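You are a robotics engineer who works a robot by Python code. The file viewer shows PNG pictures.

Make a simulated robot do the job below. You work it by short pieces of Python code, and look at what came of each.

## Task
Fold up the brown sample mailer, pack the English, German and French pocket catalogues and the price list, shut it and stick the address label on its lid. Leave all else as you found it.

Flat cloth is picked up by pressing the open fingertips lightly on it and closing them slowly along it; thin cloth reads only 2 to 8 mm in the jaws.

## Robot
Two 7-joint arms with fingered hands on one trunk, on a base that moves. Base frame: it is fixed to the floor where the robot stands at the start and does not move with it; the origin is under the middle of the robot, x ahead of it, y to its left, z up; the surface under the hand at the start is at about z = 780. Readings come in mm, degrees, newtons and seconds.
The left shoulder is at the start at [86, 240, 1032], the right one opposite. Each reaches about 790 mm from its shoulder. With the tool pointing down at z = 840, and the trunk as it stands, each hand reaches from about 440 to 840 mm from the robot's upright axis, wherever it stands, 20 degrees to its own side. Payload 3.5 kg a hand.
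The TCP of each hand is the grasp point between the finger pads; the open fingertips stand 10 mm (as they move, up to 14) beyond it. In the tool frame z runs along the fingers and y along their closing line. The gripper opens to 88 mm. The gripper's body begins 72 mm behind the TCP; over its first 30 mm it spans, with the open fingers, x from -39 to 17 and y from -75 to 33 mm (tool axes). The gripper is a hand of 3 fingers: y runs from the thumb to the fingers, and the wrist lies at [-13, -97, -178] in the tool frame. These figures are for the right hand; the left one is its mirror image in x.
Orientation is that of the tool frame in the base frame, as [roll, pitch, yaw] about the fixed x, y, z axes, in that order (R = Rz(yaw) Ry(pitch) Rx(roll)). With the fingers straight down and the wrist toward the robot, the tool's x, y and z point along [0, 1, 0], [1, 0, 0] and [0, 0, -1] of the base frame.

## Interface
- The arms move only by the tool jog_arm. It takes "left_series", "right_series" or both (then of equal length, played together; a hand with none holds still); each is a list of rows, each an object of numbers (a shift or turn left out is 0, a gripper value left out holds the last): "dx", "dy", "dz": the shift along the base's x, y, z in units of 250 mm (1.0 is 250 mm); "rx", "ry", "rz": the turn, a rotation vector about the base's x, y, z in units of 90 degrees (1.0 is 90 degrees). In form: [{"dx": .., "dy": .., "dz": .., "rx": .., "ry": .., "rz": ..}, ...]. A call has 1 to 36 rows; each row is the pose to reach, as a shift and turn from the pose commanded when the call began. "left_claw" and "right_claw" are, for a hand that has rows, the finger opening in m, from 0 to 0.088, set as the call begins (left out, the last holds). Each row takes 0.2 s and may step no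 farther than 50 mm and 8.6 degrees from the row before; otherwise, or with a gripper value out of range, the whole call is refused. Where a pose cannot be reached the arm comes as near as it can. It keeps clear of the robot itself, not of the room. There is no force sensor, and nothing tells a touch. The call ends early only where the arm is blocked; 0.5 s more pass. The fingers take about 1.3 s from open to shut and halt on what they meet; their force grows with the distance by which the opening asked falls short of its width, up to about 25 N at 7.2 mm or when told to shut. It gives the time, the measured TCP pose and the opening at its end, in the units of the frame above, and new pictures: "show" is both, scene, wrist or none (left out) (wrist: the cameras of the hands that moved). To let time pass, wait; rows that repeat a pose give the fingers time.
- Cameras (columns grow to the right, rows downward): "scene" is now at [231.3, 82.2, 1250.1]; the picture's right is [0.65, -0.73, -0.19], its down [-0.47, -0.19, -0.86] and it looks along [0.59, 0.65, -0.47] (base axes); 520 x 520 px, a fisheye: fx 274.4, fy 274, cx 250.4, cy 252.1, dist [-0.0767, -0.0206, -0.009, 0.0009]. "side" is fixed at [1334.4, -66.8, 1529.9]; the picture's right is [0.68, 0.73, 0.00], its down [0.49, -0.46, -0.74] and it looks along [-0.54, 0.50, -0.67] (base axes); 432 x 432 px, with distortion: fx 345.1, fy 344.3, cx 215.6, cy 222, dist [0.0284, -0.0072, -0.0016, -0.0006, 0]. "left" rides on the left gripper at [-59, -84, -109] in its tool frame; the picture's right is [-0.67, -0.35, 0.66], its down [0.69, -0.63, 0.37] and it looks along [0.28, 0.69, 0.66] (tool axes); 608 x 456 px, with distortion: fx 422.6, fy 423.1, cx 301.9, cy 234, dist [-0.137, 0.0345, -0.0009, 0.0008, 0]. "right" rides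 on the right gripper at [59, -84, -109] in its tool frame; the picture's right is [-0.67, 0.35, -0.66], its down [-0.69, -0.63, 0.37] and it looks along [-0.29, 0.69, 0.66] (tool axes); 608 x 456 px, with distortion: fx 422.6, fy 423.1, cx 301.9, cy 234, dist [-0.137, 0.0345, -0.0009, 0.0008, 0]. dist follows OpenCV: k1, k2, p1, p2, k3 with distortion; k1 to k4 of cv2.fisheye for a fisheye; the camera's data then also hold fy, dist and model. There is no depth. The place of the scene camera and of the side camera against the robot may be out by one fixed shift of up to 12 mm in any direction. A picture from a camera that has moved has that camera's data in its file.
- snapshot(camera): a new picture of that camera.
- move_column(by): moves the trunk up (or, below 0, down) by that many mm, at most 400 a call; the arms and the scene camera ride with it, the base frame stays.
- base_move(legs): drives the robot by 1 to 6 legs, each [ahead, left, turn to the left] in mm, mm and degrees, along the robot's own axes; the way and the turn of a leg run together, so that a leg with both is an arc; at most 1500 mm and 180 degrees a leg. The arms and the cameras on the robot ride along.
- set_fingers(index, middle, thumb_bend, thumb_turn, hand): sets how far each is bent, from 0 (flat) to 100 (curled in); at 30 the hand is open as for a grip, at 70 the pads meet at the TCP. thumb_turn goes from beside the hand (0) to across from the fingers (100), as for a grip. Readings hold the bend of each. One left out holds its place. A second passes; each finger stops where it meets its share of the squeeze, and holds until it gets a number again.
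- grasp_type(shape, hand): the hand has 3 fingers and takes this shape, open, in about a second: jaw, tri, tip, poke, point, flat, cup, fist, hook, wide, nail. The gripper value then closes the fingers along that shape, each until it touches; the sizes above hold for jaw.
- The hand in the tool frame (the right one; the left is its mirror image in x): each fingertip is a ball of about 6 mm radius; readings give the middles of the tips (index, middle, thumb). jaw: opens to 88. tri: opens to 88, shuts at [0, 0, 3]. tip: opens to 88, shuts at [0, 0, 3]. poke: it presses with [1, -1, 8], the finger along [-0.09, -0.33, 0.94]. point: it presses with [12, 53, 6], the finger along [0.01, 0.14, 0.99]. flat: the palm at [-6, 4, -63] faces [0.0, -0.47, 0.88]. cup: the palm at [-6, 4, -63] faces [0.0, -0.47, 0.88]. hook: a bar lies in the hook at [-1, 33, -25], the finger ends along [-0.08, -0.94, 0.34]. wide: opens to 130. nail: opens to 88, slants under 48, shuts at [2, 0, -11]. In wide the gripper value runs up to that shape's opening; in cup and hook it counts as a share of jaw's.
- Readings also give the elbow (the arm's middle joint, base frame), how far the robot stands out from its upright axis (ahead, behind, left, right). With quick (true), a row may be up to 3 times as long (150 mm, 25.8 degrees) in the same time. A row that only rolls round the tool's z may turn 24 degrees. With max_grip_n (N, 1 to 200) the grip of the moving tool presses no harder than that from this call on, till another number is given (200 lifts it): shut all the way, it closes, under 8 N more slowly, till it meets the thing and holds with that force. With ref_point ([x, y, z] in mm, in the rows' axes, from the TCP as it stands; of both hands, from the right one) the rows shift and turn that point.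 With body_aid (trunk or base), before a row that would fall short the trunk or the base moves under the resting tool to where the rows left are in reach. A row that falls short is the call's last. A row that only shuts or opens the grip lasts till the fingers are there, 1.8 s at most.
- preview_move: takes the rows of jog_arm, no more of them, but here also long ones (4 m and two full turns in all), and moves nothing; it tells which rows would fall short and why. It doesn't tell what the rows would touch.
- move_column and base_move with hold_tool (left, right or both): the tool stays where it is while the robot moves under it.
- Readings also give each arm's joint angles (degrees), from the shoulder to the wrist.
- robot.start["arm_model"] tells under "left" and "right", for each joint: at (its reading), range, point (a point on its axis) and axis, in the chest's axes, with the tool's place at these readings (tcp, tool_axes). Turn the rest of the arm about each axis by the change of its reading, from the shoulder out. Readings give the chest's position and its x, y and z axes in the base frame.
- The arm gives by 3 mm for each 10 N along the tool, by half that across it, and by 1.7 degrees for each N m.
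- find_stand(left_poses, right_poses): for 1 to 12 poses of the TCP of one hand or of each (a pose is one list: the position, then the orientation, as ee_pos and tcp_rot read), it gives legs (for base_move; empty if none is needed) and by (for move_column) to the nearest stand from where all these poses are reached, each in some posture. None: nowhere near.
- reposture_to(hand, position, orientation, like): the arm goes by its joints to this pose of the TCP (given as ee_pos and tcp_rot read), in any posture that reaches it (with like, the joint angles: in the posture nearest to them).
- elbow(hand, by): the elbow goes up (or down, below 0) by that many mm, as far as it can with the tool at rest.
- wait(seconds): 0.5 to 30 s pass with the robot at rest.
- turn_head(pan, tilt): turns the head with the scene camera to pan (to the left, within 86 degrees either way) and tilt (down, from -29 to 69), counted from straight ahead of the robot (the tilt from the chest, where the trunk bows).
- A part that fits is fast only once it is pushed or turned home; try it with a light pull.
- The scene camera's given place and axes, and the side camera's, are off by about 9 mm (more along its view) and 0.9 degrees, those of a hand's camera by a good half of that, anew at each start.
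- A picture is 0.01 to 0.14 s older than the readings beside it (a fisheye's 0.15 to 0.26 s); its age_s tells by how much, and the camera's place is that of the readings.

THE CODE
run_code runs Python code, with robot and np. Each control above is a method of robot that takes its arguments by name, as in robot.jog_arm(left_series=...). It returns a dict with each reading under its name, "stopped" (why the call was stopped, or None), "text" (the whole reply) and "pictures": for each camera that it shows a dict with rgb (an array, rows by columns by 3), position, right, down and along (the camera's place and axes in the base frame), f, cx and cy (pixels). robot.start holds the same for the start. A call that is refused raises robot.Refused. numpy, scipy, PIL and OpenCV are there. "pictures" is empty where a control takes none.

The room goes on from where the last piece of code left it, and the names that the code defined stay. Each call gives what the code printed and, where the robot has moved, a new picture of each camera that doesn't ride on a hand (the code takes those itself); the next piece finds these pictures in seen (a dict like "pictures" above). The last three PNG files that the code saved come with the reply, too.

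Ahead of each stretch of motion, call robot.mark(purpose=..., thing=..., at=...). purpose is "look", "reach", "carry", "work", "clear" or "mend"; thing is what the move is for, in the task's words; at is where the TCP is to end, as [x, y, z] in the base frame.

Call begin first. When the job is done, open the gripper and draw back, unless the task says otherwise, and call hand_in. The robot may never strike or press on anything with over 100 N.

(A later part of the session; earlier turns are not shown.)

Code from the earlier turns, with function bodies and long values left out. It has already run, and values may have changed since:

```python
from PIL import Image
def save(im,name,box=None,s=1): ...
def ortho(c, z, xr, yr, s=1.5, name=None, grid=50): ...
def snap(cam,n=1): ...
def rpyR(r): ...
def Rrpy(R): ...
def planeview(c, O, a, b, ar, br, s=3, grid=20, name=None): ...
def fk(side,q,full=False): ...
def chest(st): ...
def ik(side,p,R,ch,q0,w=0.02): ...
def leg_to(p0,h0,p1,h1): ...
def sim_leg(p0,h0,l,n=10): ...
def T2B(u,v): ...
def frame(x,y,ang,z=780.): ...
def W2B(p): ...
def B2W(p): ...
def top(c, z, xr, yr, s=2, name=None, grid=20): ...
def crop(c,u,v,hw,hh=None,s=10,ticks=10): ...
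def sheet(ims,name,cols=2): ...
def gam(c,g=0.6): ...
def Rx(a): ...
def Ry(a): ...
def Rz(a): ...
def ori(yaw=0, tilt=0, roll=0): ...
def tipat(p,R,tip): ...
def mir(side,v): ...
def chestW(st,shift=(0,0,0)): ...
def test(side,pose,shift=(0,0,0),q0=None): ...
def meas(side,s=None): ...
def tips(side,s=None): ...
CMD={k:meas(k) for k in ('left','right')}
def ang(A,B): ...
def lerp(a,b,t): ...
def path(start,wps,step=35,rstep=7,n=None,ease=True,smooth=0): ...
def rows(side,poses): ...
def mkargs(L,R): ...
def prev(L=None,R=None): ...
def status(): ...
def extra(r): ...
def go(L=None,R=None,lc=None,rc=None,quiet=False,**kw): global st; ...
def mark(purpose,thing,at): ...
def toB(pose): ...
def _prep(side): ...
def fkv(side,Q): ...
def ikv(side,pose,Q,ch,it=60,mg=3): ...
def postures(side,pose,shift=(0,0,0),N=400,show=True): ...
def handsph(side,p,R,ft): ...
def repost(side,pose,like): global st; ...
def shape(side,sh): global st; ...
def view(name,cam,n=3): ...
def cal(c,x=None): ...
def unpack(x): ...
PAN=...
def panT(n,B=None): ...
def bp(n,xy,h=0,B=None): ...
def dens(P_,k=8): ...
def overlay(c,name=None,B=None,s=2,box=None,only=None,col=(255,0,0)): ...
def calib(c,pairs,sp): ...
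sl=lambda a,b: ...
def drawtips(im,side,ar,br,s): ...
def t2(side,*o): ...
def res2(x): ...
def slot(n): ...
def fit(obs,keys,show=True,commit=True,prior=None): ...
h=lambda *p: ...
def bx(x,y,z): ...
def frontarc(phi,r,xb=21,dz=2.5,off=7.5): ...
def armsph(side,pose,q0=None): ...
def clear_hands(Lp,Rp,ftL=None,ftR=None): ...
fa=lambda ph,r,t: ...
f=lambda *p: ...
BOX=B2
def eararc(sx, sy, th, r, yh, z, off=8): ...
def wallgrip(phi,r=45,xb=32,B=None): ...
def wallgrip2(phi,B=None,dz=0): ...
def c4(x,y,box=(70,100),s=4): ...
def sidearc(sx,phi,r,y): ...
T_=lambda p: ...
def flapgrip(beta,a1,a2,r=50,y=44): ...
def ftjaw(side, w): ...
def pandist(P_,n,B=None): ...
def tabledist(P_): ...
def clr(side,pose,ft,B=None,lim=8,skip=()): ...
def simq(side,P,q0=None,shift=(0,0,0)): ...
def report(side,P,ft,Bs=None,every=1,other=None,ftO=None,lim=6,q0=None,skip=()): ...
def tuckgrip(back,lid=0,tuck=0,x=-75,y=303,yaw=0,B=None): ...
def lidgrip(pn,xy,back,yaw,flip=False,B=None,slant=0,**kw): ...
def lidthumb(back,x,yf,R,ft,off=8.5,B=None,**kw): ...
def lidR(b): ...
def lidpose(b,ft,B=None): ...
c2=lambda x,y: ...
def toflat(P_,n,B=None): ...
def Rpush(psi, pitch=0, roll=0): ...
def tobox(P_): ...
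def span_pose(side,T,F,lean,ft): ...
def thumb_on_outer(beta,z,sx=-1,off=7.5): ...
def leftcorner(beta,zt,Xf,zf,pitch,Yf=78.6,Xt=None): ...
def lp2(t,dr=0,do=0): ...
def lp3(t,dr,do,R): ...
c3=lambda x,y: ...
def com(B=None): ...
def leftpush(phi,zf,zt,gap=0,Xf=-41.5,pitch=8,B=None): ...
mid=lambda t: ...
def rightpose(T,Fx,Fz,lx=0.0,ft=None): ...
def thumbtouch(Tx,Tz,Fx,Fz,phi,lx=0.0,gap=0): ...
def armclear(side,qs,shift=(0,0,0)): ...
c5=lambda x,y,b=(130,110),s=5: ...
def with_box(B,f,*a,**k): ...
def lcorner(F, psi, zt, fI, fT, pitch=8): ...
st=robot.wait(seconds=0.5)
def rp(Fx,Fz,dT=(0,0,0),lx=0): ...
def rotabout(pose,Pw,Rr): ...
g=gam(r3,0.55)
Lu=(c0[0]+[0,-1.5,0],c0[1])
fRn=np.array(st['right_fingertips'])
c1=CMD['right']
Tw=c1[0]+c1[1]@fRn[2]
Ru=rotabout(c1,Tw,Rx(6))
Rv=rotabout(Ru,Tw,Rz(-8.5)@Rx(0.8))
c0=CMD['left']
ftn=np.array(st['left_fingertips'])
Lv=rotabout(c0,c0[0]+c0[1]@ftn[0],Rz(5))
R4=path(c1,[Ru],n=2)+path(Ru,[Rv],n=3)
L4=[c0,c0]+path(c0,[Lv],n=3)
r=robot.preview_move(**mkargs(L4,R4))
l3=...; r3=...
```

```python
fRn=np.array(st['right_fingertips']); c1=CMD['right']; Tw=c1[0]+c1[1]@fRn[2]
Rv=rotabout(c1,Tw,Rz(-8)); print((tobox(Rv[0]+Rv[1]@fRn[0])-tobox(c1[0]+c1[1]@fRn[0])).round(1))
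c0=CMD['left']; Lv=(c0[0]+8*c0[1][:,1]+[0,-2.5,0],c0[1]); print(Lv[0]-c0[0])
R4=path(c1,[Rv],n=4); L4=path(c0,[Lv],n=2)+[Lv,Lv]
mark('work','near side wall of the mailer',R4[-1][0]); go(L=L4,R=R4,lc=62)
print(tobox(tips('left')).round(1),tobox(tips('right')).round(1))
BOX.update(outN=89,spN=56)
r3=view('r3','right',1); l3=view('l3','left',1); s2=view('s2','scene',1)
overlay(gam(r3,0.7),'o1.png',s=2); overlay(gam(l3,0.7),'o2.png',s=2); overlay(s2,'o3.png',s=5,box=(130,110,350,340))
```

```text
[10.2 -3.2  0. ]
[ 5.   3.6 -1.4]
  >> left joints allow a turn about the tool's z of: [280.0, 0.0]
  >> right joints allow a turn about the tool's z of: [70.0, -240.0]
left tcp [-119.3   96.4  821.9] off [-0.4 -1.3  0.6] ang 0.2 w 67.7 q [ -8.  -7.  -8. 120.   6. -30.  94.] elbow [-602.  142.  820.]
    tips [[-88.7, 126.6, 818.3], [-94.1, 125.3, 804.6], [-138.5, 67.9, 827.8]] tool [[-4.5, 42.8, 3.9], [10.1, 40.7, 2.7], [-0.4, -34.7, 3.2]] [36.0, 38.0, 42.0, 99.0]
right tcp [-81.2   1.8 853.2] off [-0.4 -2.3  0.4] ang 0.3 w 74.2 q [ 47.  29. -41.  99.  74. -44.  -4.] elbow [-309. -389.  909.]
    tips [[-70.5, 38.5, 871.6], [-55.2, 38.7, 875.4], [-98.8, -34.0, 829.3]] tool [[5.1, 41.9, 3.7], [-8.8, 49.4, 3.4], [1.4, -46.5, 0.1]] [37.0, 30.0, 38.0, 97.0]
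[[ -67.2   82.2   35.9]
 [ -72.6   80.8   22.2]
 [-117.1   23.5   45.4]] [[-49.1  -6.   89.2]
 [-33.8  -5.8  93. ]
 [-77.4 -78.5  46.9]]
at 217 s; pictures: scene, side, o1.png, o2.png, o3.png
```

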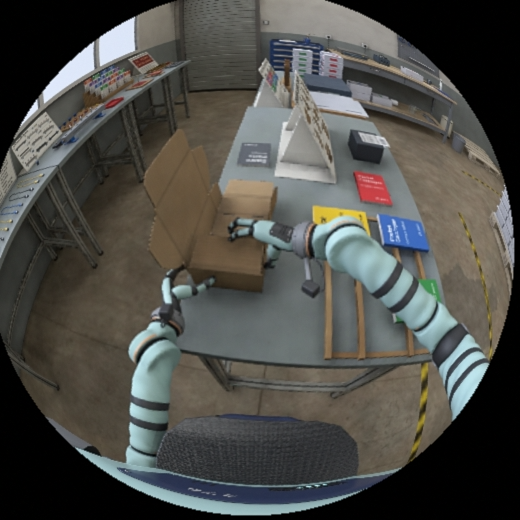

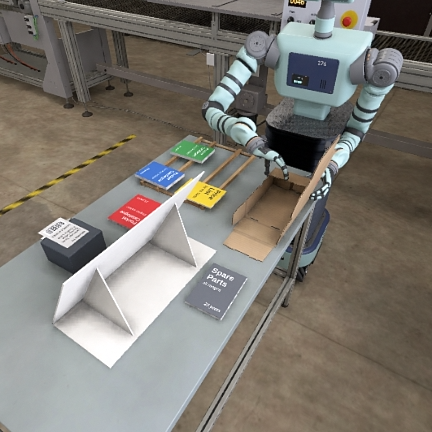

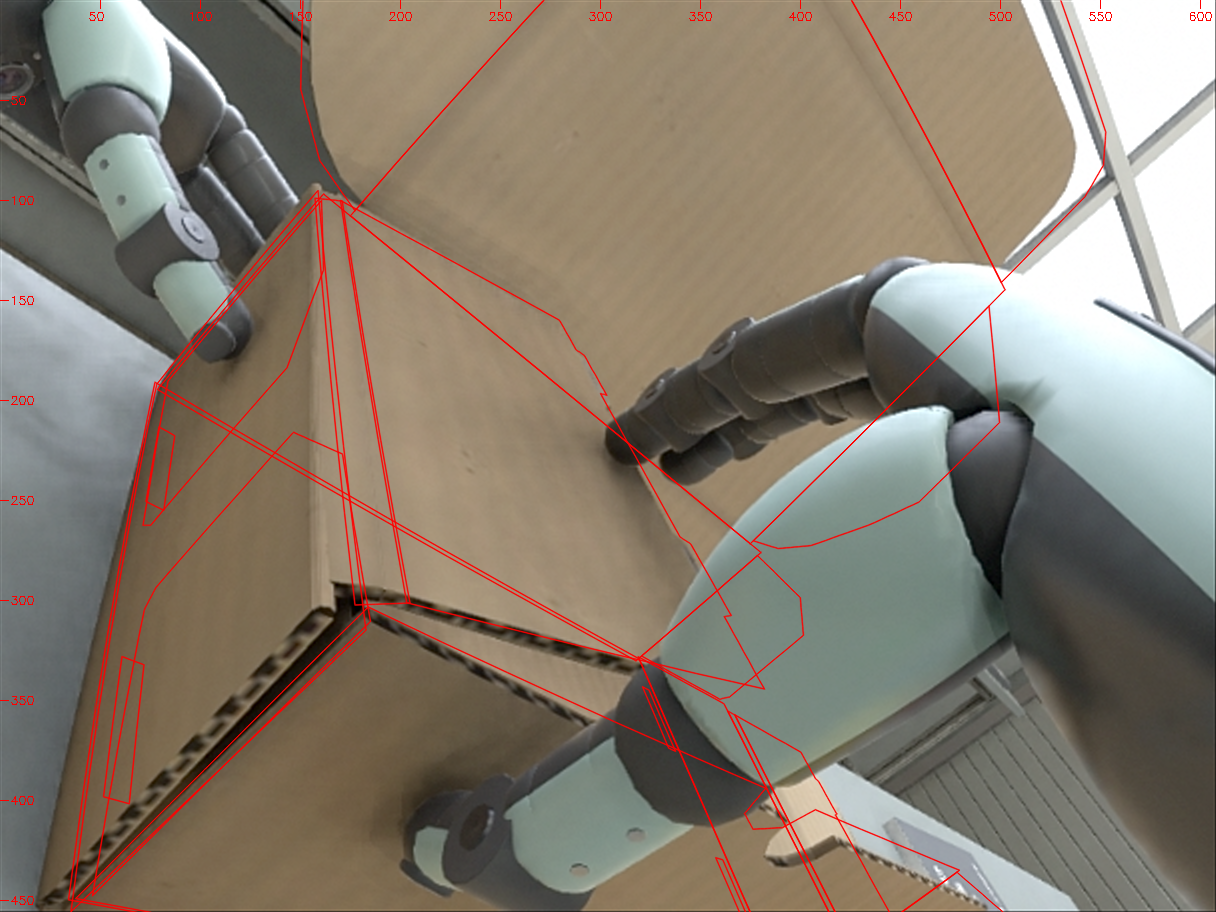

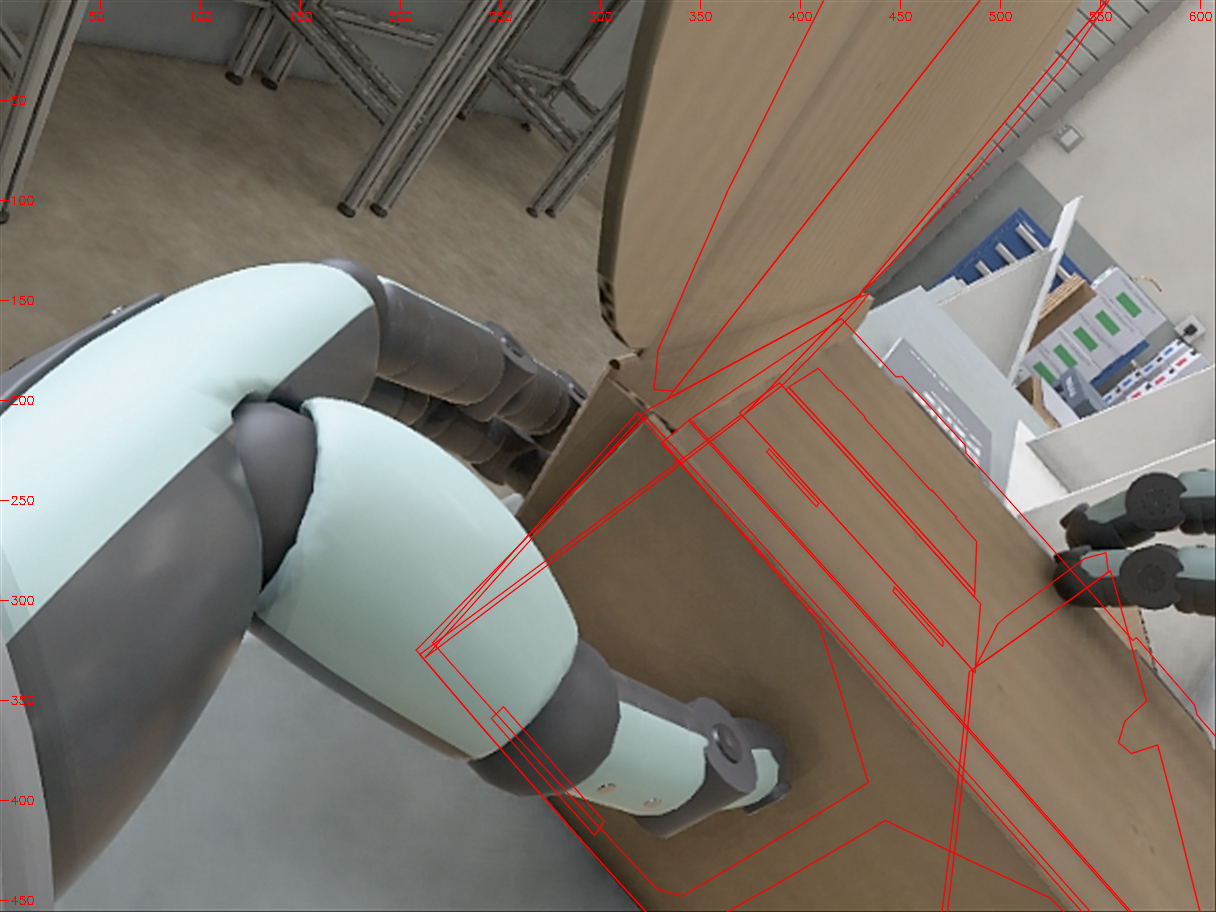

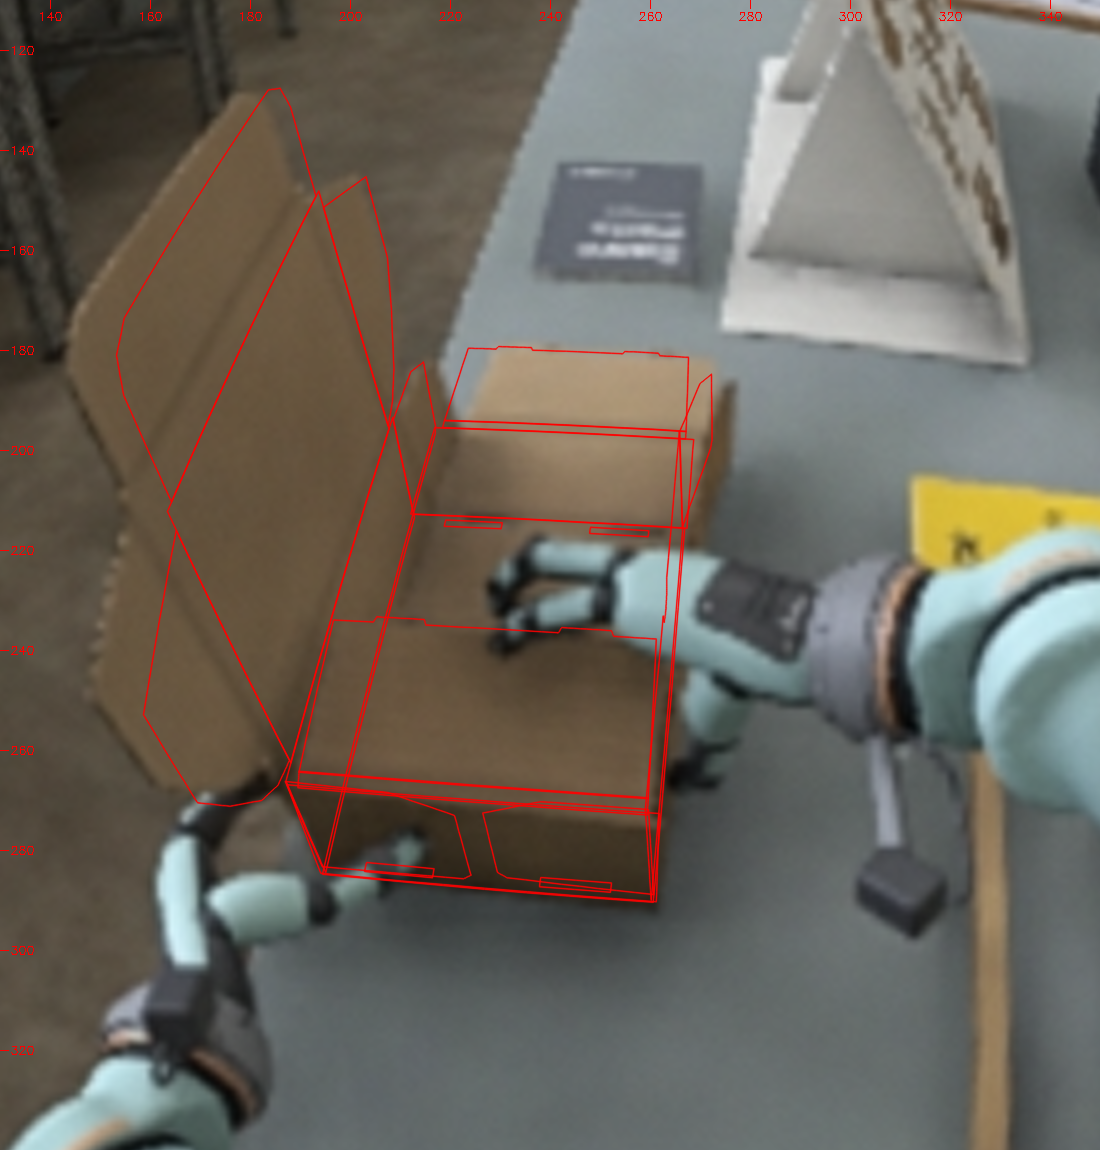

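```python
BOX.update(inN=22)
fit([(s2,('lid',(-99.5,280.8)),c5(123,487)),(s2,('dF',(160,252)),c5(357,176)),(s2,('dN',(-160,252)),c5(90,690)),
     (s2,('outF',(179.7,72.5)),c5(461,427)),(s2,('inF',(254.2,-66)),c5(715,362)),(s2,('inF',(254.2,66)),c5(497,347)),(s2,('base',(-109.7,-72.5)),c5(655,908)),
     (r3,('outN',(-179.7,-72.5)),h(326,612)),(r3,('outN',(-179.7,72.5)),h(320,190)),(r3,('base',(-109.7,72.5)),h(175,359)),(r3,('base',(-109.7,-72.5)),h(46,910)),(r3,('inN',(-186.2,-68)),h(380,603)),
     (r3,('lid',(-99.5,141.3)),h(360,203)),(r3,('front',(-108.2,-140.5)),h(370,614)),(r3,('inN',(-254.2,0)),h(645,478)),
     (l3,('outN',(-179.7,72.5)),h(642,420)),(l3,('lid',(-99.5,141.3)),h(638,350)),(l3,('inN',(-254.2,66)),h(850,332))],['x','y','a','back','lid','outN','front','spN'])
print(tobox(tips('left')).round(1),tobox(tips('right')).round(1)); print(toflat(tips('left'),'back').round(1)[:2],toflat(tips('left'),'outN').round(1)[2],toflat(tips('right'),'inN').round(1)[:2],toflat(tips('right'),'front').round(1)[2])
fRn=np.array(st['right_fingertips']); fI=np.array([4.8,42,3.7])
def idxroll(phi,r0,Y,phi0=-11):
    f=np.radians(phi); r=r0-6*np.radians(phi-phi0)
    return np.array([-103.2+r*np.cos(f)+7*np.sin(f),Y,69-r*np.sin(f)+7*np.cos(f)])
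Bend=dict(BOX,outN=90,spN=90,inN=90,back=87,front=88)
for yaw in (95,80,65,50):
  for tilt in (-30,-15,0,12):
    for roll in (0,-14):
        R=ori(yaw+BOX['a'],tilt,-roll); pose=tipat(bx(*idxroll(90,57,0)),R,fI)
        P=path(CMD['right'],[pose]); qs=simq('right',P)
        print(yaw,tilt,roll,'thumb',tobox(pose[0]+R@fRn[2]).round(),clr('right',pose,fRn,Bend,3,skip=('table',)),clear_hands([CMD['left']],[pose]),qs[-1][0].round(),'%.0f'%max(x[1] for x in qs))
```

```text
{'x': -20.5, 'y': 39.6, 'a': -2.2, 'back': 78.7, 'lid': 0.9, 'outN': 86.8, 'front': 91.0, 'spN': 60.1} resid [[-0.3, 3.5], [-0.6, -0.0], [0.9, 2.3], [-0.9, -0.7], [-0.3, -0.3], [-0.7, -0.4], [0.3, -0.3], [3.5, 2.6], [0.8, 2.0], [-3.7, 14.5], [3.8, -1.3], [-1.3, -5.1], [-1.2, 6.4], [-5.9, 0.7], [-6.3, -5.6], [4.1, -1.6], [-2.9, 2.8], [-1.1, 0.4]]
[[ -71.5   84.3   35.9]
 [ -76.9   82.7   22.2]
 [-119.    23.6   45.4]] [[-49.9  -3.1  89.2]
 [-34.6  -2.3  93. ]
 [-75.3 -76.7  46.9]]
[[-71.5 110.1  -6.5]
 [-76.9  96.3  -7.6]] [-156.6   23.6   -7.7] [[-246.6   -3.1   -6.2]
 [-262.3   -2.3   -7. ]] [ -75.3 -119.1   -7.2]
95 -30 0 thumb [-86. -74.  70.] ['front:t_tip:-5', 'efN:i_tip:2', 'ebN:i_pip:1', 'outN:i_pip:1', 'spN:i1:1', 'inN:i_pip:-5'] [9.] [  85.   13.  -67.   67.  106. -100.    8.] 0
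95 -30 -14 thumb [-85. -75.  69.] ['front:t_tip:-5', 'efN:i_tip:2', 'inN:i_tip:-0'] [15.] [  87.    8.  -66.   51.  119. -105.    7.] 0
95 -15 0 thumb [-85. -84.  49.] ['front:t3:-6', 'efN:i_tip:2', 'ebN:i3:3', 'outN:i_pip:2', 'spN:i_pip:-1', 'inN:i_pip:-5'] [14.] [ 77.  21. -62.  77. 101. -86.  -0.] 0
95 -15 -14 thumb [-85. -84.  48.] ['front:t3:-6', 'efN:i_tip:2', 'inN:i_tip:-0'] [19.] [ 79.  16. -61.  62. 117. -93.  -3.] 0
95 0 0 thumb [-85. -88.  26.] ['front:t1:-8', 'efN:i3:1', 'outN:i_pip:3', 'spN:i_pip:-1', 'inN:i_pip:-4'] [19.] [ 68.  26. -57.  82. 101. -73. -13.] 0
95 0 -14 thumb [-84. -88.  25.] ['front:t1:-10', 'efN:i_tip:2', 'inN:i_tip:-0'] [22.] [ 71.  21. -56.  67. 118. -82. -16.] 0
95 12 0 thumb [-85. -87.   8.] ['front:thenar:-8', 'efN:i3:-2', 'spN:i_pip:0', 'inN:i_pip:-3'] [22.] [ 60.  27. -52.  82. 104. -64. -27.] 0
95 12 -14 thumb [-84. -86.   7.] ['front:thenar:-11', 'efN:i_tip:2', 'inN:i_tip:-0'] [24.] [ 65.  22. -52.  67. 123. -77. -29.] 0
80 -30 0 thumb [-106.  -74.   70.] ['front:t_tip:-5', 'efN:t_tip:-3', 'outN:t_tip:-3', 'spN:t_tip:-0', 'inN:i4:-1'] [12.] [  83.   14.  -66.   71.  103. -101.   26.] 0
80 -30 -14 thumb [-105.  -75.   69.] ['front:t_tip:-5', 'efN:t_tip:-3', 'outN:t_tip:-2', 'spN:t_tip:0', 'inN:i_tip:-0'] [19.] [  84.   12.  -64.   59.  115. -102.   23.] 0
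80 -15 0 thumb [-108.  -84.   49.] ['front:t3:-6', 'efN:t3:-6', 'outN:t3:-4', 'spN:t3:0', 'inN:i_pip:-2'] [15.] [ 74.  22. -61.  84.  93. -88.  20.] 0
80 -15 -14 thumb [-107.  -84.   48.] ['front:t3:-5', 'efN:t3:-2', 'outN:t3:0', 'spN:t3:2', 'inN:i_tip:-0'] [21.] [ 75.  20. -60.  73. 107. -88.  16.] 0
80 0 0 thumb [-108.  -88.   26.] ['front:t1:-8', 'efN:t1:-7', 'outN:t1:-8', 'spN:t1:-6', 'inN:t1:-5'] [19.] [ 63.  27. -55.  92.  84. -72.  10.] 0
80 0 -14 thumb [-107.  -88.   25.] ['front:t1:-10', 'efN:t1:-1', 'outN:t1:-0', 'spN:t1:-2', 'inN:t1:-3'] [23.] [ 66.  25. -55.  81. 103. -74.   3.] 0
80 12 0 thumb [-108.  -87.    8.] ['front:thenar:-9', 'efN:thenar:-7', 'outN:thenar:-8', 'spN:thenar:-5', 'inN:i_pip:-6'] [22.] [ 55.  29. -51.  94.  82. -59.  -2.] 0
80 12 -14 thumb [-107.  -87.    7.] ['front:thenar:-8', 'efN:thenar:-0', 'outN:thenar:1', 'spN:thenar:-0', 'inN:thenar:-0'] [25.] [ 58.  27. -51.  83. 104. -63. -11.] 0
65 -30 0 thumb [-125.  -69.   70.] ['efN:i_tip:2', 'inN:i_tip:-0'] [16.] [  81.   14.  -64.   74.  100. -105.   43.] 0
65 -30 -14 thumb [-124.  -70.   69.] ['efN:i_tip:2', 'inN:i_tip:-0'] [22.] [  80.   15.  -62.   67.  109. -101.   41.] 0
65 -15 0 thumb [-129.  -78.   49.] ['efN:i_tip:2', 'spN:i_pip:2', 'inN:i_tip:-0'] [17.] [ 70.  21. -58.  89.  85. -93.  40.] 0
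65 -15 -14 thumb [-128.  -79.   48.] ['efN:i_tip:2', 'outN:t2:2', 'spN:t2:2', 'inN:i_tip:-0'] [22.] [ 71.  22. -57.  83.  97. -87.  35.] 0
65 0 0 thumb [-131.  -82.   26.] ['efN:i3:1', 'outN:i_pip:2', 'spN:i_pip:-2', 'inN:i_pip:-4'] [19.] [ 58.  24. -52.  99.  70. -79.  32.] 0
65 0 -14 thumb [-130.  -82.   25.] ['front:t1:-6', 'efN:t1:-6', 'outN:t1:-9', 'spN:t1:-6', 'inN:t1:-1'] [23.] [ 60.  26. -52.  92.  86. -72.  25.] 0
65 12 0 thumb [-130.  -81.    8.] ['efN:i3:-4', 'outN:i_pip:-2', 'spN:i_pip:-3', 'inN:i_pip:-8'] [21.] [ 47.  25. -48. 103.  60. -66.  22.] 0
65 12 -14 thumb [-129.  -81.    7.] ['front:thenar:-8', 'efN:thenar:-7', 'outN:thenar:-8', 'spN:thenar:-4', 'inN:thenar:-1'] [24.] [ 51.  28. -48.  95.  80. -59.  13.] 0
50 -30 0 thumb [-142.  -60.   70.] ['efN:i_tip:2', 'inN:i_tip:-0'] [19.] [  78.   13.  -61.   76.   97. -109.   61.] 0
50 -30 -14 thumb [-141.  -60.   69.] ['efN:i_tip:3', 'inN:i_tip:-0'] [24.] [  77.   16.  -59.   74.  103. -102.   59.] 0
50 -15 0 thumb [-148.  -67.   49.] ['efN:i_tip:2', 'inN:i_tip:-0'] [19.] [  66.   17.  -55.   93.   78. -102.   60.] 0
50 -15 -14 thumb [-148.  -68.   48.] ['efN:i_tip:3', 'inN:i_tip:-0'] [23.] [ 65.  21. -53.  90.  86. -91.  56.] 0
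50 0 0 thumb [-150.  -70.   26.] ['efN:i3:1', 'outN:i_pip:2', 'spN:i_pip:-2', 'inN:i_pip:-5'] [19.] [ 52.  18. -49. 104.  58. -92.  51.] 0
50 0 -14 thumb [-150.  -70.   25.] ['efN:i_tip:2', 'inN:i_tip:-0'] [24.] [ 53.  23. -48. 100.  69. -79.  47.] 0
50 12 0 thumb [-150.  -69.    8.] ['efN:i3:-5', 'outN:i_pip:-4', 'spN:i_pip:-3', 'inN:i_pip:-9'] [20.] [ 40.  17. -44. 108.  42. -78.  40.] 0
50 12 -14 thumb [-149.  -69.    7.] ['efN:i_pip:-1', 'outN:i1:2', 'spN:i1:-2', 'inN:i_pip:-2'] [24.] [ 42.  22. -43. 104.  58. -67.  36.] 0
at 217 s; pictures: none, as the robot has not moved
```

```python
fRn=np.array(st['right_fingertips']); fI=fRn[0].copy(); fT=fRn[2].copy(); c1=CMD['right']
qI=tobox(c1[0]+c1[1]@fI); qT=tobox(c1[0]+c1[1]@fT); print(qI,qT)
def rollpose(phi,dT,lx,over=0,fI=fI,fT=fT,T0=qT,r0=60.4):
    P=idxroll(phi,r0,0,-8)+[-over*np.sin(np.radians(phi)),0,-over*np.cos(np.radians(phi))]
    return rightpose(T0+np.array(dT,float),P[0],P[2],lx,ft=np.array([fI,fI,fT]))
print([ (lx,round(ang(rightpose(qT,qI[0],qI[2],lx,ft=np.array([fI,fI,fT]))[1],c1[1]),1)) for lx in (-0.1,-0.05,0,0.05,0.1)])
sch=[(-2,0,0),(8,1,-0.02),(20,2,-0.04),(32,3,-0.07),(44,4,-0.1),(55,5,-0.13),(66,5.5,-0.17),(77,6,-0.2),(86,6,-0.23),(91,6,-0.25)]
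RR=[];Bs=[]
for phi,dz,lx in sch:
    B=dict(BOX,outN=90,spN=min(90,68+phi),inN=max(22,phi),back=86,front=89.5); lo,hi=-25,3
    for _ in range(14):
        dy=(lo+hi)/2; pose=rollpose(phi,(0,dy,dz),lx,1.5); c,r_=handsph('right',*pose,fRn)
        c=np.array([c[-1]+(c[-2]-c[-1])*k for k in (0,.33,.66,1,1.4)]); r_=np.array([6.5,6.7,7,7.5,8])
        q=toflat(c,'front',B)
        if ((q[:,2]>-1)&(q[:,1]>-140.5)).any() or (pandist(c,'front',B)-r_).min()<-1.5: hi=dy
        else: lo=dy
    RR.append(pose); Bs.append(B); print(phi,'idx',tobox(pose[0]+pose[1]@fI).round(1),'mid',tobox(pose[0]+pose[1]@fRn[1]).round(),'th',tobox(pose[0]+pose[1]@fT).round(1))
report('right',RR,fRn,Bs,lim=3)
R5=path(c1,RR[:6],step=11,rstep=6); c0=CMD['left']; L5=[(c0[0]+np.array([0,-3.5,0])*min(1,(i+1)/2),c0[1]) for i in range(len(R5))]
r=robot.preview_move(**mkargs(L5,R5)); print(len(R5),r['text'][:100])
```

```text
[-49.7  -0.8  88.8] [-74.9 -74.3  46.4]
[(-0.1, np.float64(5.5)), (-0.05, np.float64(2.7)), (0, np.float64(0.0)), (0.05, np.float64(2.7)), (0.1, np.float64(5.3))]
-2 idx [-43.7  -0.5  76.6] mid [-28.  -0.  79.] th [-74.9 -77.7  46.4]
8 idx [-44.3   3.2  66.3] mid [-29.   4.  68.] th [-74.9 -77.7  47.4]
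20 idx [-47.3   5.2  54.5] mid [-32.   7.  55.] th [-74.9 -78.7  48.4]
32 idx [-52.6   4.6  43.9] mid [-37.   8.  43.] th [-74.9 -81.   49.4]
44 idx [-59.8   2.8  34.8] mid [-45.   7.  33.] th [-74.9 -83.   50.4]
55 idx [-67.8   0.4  28.1] mid [-53.   6.  25.] th [-74.9 -84.7  51.4]
66 idx [-76.8  -2.3  23.1] mid [-63.   4.  19.] th [-74.9 -86.   51.9]
77 idx [-86.3  -5.4  20.1] mid [-73.   2.  15.] th [-74.9 -87.   52.4]
86 idx [-94.2  -7.8  19. ] mid [-82.   1.  14.] th [-74.9 -87.5  52.4]
91 idx [-98.6  -9.2  18.9] mid [-87.  -0.  14.] th [-74.9 -87.7  52.4]
0 [-78.   3. 846.] ['front:t_tip:-1', 'inN:i_tip:-4'] hands 73.0 [ 51.  27. -43.  97.  68. -54.   9.] err 0
1 [-78.   5. 842.] ['front:t3:-2', 'inN:i_tip:-3'] hands 68.0 [ 57.  27. -46.  94.  73. -61.  13.] err 0
2 [-79.   6. 836.] ['front:t3:-3', 'inN:i_tip:-2'] hands 62.0 [ 62.  25. -49.  89.  81. -69.  14.] err 0
3 [-82.   5. 831.] ['front:t3:-3', 'inN:i_tip:-1'] hands 57.0 [ 67.  24. -52.  83.  89. -76.  13.] err 0
4 [-85.   4. 826.] ['front:t3:-3', 'inN:i_tip:-1'] hands 50.0 [ 72.  21. -54.  76.  96. -83.  11.] err 0
5 [-90.   2. 823.] ['front:t3:-3', 'inN:i_tip:-1'] hands 43.0 [ 75.  19. -56.  71. 102. -89.   8.] err 0
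6 [-94.   1. 821.] ['front:t3:-3', 'inN:i_tip:-2'] hands 36.0 [ 77.  16. -57.  65. 107. -94.   4.] err 0
7 [-99.  -1. 819.] ['front:t3:-3', 'inN:i_tip:-2'] hands 27.0 [ 79.  14. -58.  61. 111. -99.   0.] err 0
8 [-104.   -2.  818.] ['front:t3:-3', 'efN:i_tip:3', 'inN:i_tip:-2'] hands 22.0 [  80.   12.  -58.   58.  114. -102.   -4.] err 0
9 [-106.   -2.  818.] ['front:t3:-3', 'efN:i_tip:-2', 'inN:i4:-2'] hands 19.0 [  80.   12.  -58.   57.  115. -104.   -6.] err 0
10 every row is in reach
left fingertips at the last pose, as now bent (base frame): [[888.0, 805.0, 82
at 219 s; pictures: scene, side
```

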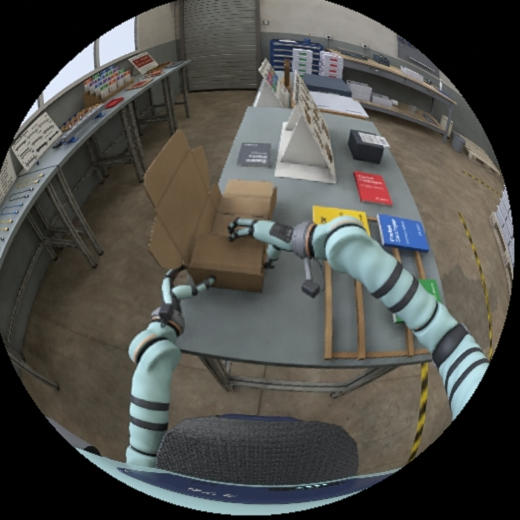

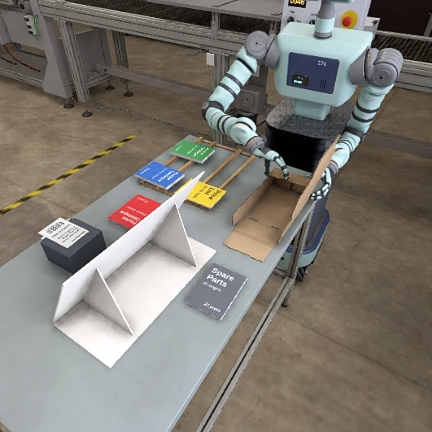

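```python
import inspect
print(BOX)
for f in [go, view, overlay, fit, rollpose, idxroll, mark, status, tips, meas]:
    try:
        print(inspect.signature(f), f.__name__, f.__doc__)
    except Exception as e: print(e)
print(len(L5), len(R5), len(RR))
print(CMD)
c=view('s_now','scene',1) if False else None
```

```text
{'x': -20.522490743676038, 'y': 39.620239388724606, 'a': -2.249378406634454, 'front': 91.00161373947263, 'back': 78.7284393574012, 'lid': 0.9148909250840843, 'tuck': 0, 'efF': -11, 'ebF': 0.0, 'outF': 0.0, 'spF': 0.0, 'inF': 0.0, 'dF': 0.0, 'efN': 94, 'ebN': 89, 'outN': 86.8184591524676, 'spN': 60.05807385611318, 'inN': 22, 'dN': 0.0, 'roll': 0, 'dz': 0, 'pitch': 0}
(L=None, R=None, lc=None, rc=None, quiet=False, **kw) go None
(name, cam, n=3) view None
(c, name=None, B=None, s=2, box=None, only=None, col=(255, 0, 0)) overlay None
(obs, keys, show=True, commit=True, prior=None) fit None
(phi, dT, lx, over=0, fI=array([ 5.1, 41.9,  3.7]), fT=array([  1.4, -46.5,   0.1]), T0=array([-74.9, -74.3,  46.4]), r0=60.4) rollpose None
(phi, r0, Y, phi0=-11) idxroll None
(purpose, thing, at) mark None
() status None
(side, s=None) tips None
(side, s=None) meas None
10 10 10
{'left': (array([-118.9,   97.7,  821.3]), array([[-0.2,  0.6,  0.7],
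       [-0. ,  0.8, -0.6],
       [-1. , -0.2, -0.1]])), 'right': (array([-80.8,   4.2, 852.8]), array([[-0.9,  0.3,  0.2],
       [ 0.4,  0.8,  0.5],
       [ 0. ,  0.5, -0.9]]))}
at 219 s; pictures: none, as the robot has not moved
```

```python
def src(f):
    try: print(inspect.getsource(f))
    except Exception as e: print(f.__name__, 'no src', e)
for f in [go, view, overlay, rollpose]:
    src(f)
status()
for p in L5: print('L',p[0].round(1))
for p in R5: print('R',p[0].round(1))
for p in RR: print('RR',p[0].round(1) if hasattr(p[0],'round') else p)
```

```text
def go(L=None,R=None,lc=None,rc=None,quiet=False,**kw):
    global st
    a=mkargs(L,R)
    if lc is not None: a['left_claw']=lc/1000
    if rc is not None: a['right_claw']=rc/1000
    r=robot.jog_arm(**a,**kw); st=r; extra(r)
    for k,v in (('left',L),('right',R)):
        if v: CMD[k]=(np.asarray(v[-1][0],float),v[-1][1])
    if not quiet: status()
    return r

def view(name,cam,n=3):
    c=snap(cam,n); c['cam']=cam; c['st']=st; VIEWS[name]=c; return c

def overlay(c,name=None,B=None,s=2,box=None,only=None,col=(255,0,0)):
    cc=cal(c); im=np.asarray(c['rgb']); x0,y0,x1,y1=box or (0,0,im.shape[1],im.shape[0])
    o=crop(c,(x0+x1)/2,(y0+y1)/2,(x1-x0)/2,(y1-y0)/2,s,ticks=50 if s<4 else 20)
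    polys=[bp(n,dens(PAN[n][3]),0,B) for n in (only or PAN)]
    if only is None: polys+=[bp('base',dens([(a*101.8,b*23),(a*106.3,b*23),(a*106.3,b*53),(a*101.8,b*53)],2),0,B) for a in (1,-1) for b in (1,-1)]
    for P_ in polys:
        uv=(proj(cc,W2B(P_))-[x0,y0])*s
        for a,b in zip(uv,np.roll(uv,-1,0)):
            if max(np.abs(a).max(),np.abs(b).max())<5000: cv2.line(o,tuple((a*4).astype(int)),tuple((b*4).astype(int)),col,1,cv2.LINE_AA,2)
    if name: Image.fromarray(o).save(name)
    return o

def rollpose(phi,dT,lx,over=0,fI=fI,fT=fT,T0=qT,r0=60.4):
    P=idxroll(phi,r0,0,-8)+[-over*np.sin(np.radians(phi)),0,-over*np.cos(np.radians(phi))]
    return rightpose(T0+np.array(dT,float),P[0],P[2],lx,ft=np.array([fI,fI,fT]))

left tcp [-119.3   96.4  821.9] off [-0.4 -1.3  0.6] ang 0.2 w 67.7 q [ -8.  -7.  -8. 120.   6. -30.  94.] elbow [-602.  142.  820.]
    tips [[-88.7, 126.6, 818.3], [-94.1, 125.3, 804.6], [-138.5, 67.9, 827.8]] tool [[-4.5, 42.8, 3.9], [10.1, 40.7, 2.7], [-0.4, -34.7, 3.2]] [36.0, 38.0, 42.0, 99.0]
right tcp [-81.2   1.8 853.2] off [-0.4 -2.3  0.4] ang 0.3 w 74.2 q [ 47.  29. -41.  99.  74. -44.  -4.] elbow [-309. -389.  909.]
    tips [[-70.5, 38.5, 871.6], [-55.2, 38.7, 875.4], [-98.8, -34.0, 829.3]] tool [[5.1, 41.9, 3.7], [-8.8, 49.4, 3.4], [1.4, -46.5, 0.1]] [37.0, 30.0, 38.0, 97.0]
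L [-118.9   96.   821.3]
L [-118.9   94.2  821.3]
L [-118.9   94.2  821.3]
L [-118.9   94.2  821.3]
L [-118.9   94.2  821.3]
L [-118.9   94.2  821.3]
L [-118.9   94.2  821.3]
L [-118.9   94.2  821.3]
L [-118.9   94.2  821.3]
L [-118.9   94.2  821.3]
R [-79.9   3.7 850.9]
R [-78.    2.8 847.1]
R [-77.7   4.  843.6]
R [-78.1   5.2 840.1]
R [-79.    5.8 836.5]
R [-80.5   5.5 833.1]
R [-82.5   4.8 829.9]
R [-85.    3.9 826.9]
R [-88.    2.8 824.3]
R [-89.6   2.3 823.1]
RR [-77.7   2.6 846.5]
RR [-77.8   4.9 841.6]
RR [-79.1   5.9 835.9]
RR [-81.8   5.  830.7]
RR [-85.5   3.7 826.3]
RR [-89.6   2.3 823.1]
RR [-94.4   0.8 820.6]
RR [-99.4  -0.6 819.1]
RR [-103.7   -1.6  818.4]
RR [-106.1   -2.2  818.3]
at 219 s; pictures: none, as the robot has not moved
```

```python
mark('work','inner side wall of the mailer',R5[-1][0])
r=go(L=L5,R=R5)
print(r['stopped'])
c5=view('c5a','scene',2); c3=view('c3a','side',2); cr=view('cra','right',2); cl=view('cla','left',2)
B=dict(BOX); B['spN']=90; B['inN']=55+3
overlay(c5,'a1.png',B,5,(130,110,350,340),only=['base','front','back','outN','inN'])
Image.fromarray(crop(cr,304,228,304,228,2)).save('a2.png')
Image.fromarray(crop(cl,304,228,304,228,2)).save('a3.png')
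```

```text
>> left joints allow a turn about the tool's z of: [280.0, -10.0]
  >> right joints allow a turn about the tool's z of: [140.0, -40.0]
left tcp [-119.9   92.1  822.8] off [-1.  -2.1  1.5] ang 0.2 w 61.5 q [ -8.  -6. -10. 120.   2. -30.  98.] elbow [-604.  148.  820.]
    tips [[-90.9, 122.2, 820.4], [-95.8, 118.3, 807.2], [-139.5, 65.0, 828.3]] tool [[-5.3, 41.5, 2.6], [8.8, 37.7, 3.3], [0.0, -33.8, 2.1]] [38.0, 41.0, 45.0, 99.0]
right tcp [-89.2   2.3 823.4] off [ 0.4 -0.   0.3] ang 0.3 w 74.5 q [ 74.  20. -55.  72. 101. -89.   9.] elbow [-226. -296. 1002.]
    tips [[-87.4, 43.4, 809.9], [-72.9, 47.3, 807.9], [-99.1, -42.3, 834.5]] tool [[4.8, 42.8, 4.5], [-8.8, 49.4, 3.4], [2.1, -46.9, -0.2]] [36.0, 30.0, 38.0, 96.0]
None
at 223 s; pictures: scene, side, a1.png, a2.png, a3.png
```

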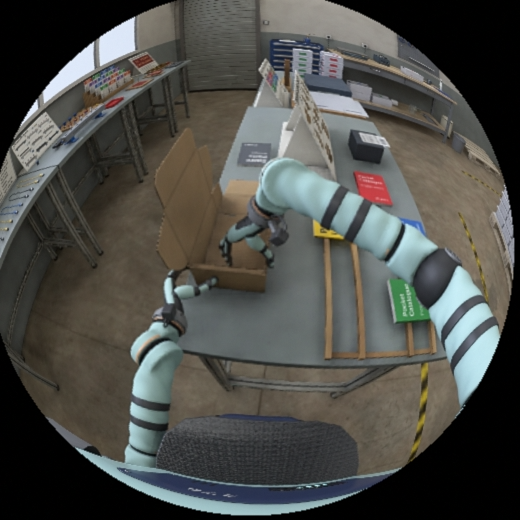

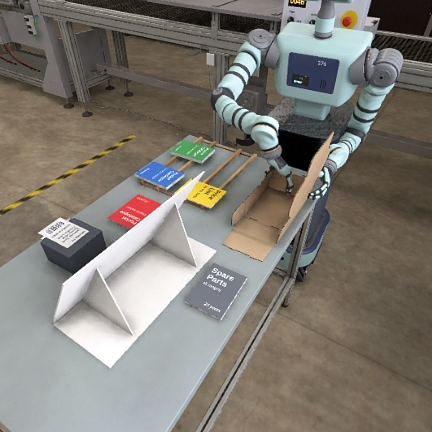

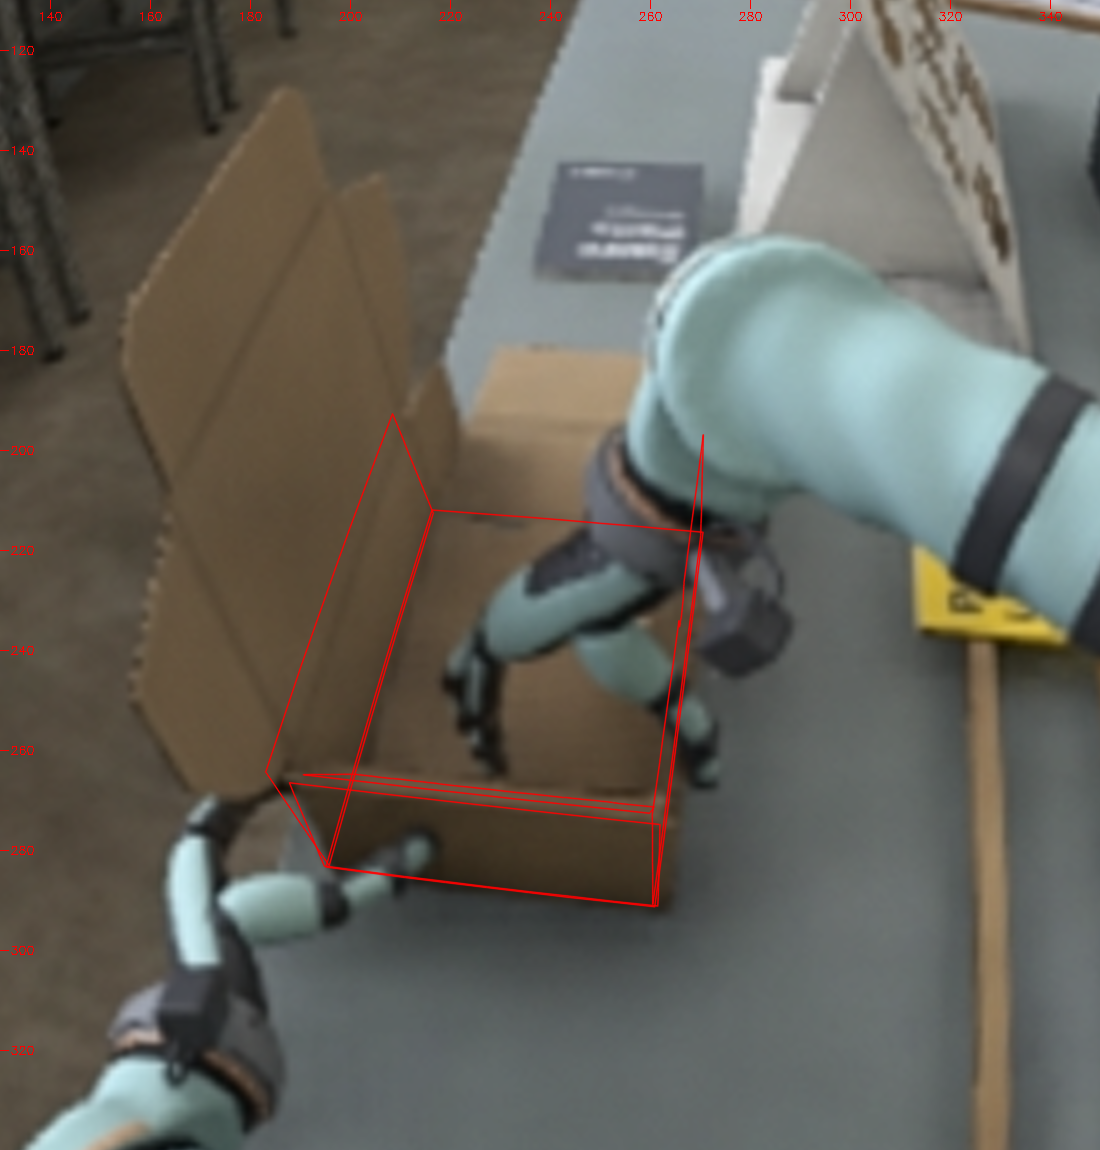

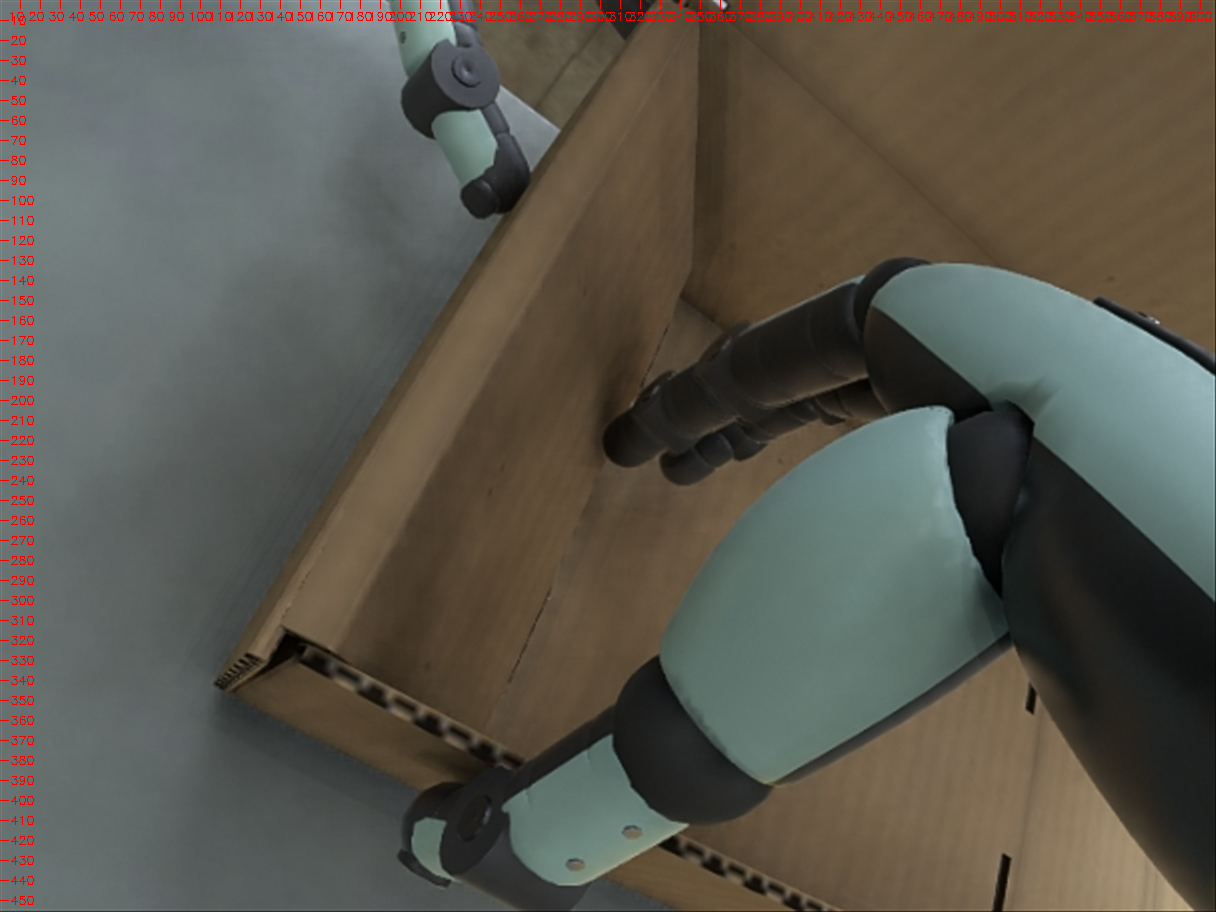

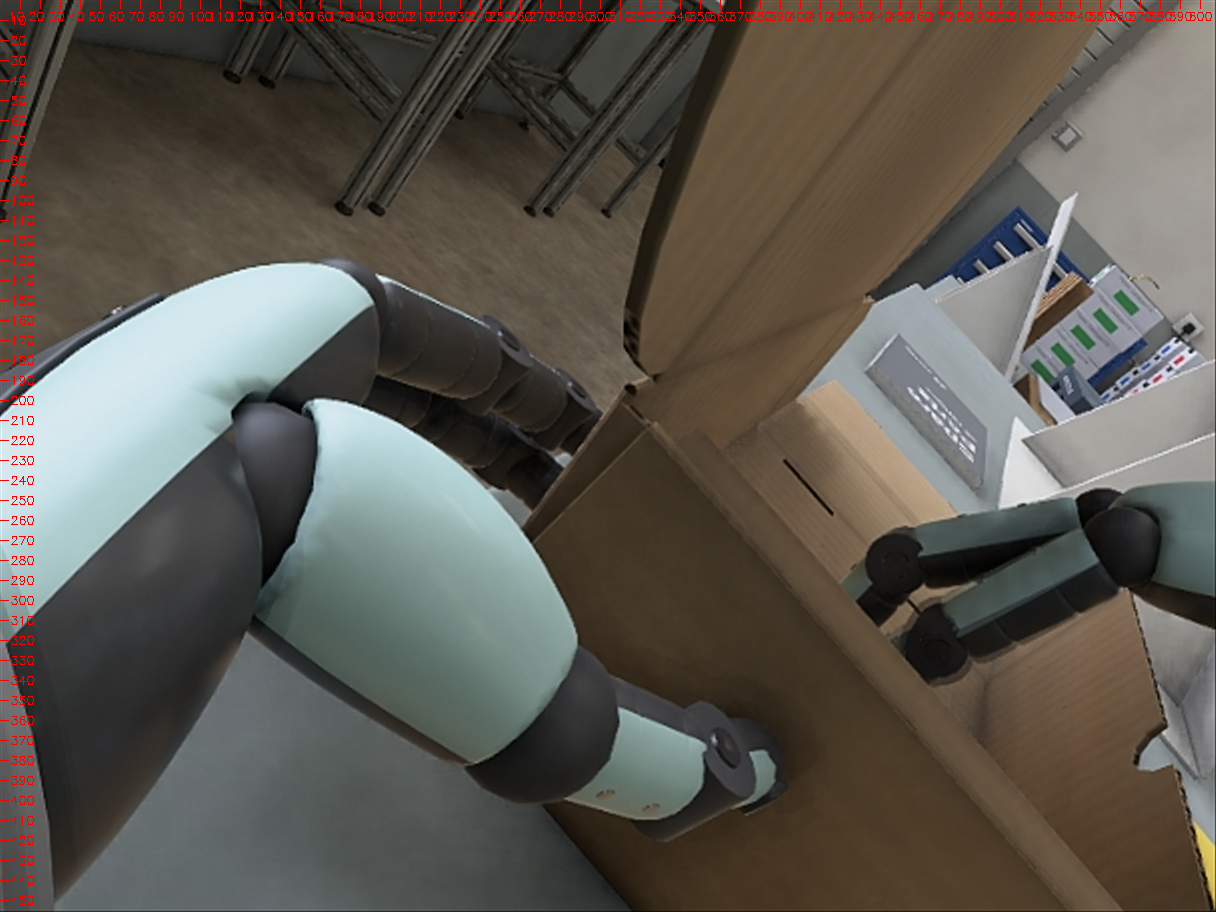

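```python
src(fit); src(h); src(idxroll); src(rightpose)
overlay(cr,'a1.png',B,2,None,only=['base','front','back','outN','spN','inN'])
Image.fromarray(crop(gam(cr,0.6),240,260,150,130,4,ticks=20)).save('a2.png')
print({k:v[3] for k,v in PAN.items() if k in ('inN','spN','outN','front','back')})
```

```text
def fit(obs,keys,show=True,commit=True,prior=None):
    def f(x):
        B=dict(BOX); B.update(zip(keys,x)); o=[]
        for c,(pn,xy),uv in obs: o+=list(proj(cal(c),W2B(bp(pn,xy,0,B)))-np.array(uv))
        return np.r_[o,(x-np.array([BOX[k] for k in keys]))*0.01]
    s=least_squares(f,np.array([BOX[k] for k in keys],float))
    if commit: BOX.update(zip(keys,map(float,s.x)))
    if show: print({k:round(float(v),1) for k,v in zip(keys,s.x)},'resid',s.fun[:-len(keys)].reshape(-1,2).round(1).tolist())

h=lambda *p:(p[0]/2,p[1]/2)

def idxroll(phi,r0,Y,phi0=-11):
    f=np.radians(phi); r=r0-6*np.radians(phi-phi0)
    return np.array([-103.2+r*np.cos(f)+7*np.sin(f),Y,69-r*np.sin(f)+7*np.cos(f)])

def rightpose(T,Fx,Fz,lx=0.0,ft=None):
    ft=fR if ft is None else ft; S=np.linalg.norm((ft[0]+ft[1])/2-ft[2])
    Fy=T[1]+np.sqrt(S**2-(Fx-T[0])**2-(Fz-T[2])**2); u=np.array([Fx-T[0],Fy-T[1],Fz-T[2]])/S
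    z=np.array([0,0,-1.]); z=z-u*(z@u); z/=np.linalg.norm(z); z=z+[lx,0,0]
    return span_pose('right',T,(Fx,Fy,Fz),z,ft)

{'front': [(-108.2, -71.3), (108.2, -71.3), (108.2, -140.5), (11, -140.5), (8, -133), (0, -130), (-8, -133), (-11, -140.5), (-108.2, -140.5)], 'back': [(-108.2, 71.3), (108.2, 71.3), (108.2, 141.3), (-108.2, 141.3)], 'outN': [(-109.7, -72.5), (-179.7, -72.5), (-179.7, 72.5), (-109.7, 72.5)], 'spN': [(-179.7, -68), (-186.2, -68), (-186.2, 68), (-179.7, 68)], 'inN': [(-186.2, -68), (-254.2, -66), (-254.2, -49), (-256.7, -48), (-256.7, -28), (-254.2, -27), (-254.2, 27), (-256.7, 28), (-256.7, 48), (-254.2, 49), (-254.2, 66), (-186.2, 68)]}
at 223 s; pictures: a1.png, a2.png
```

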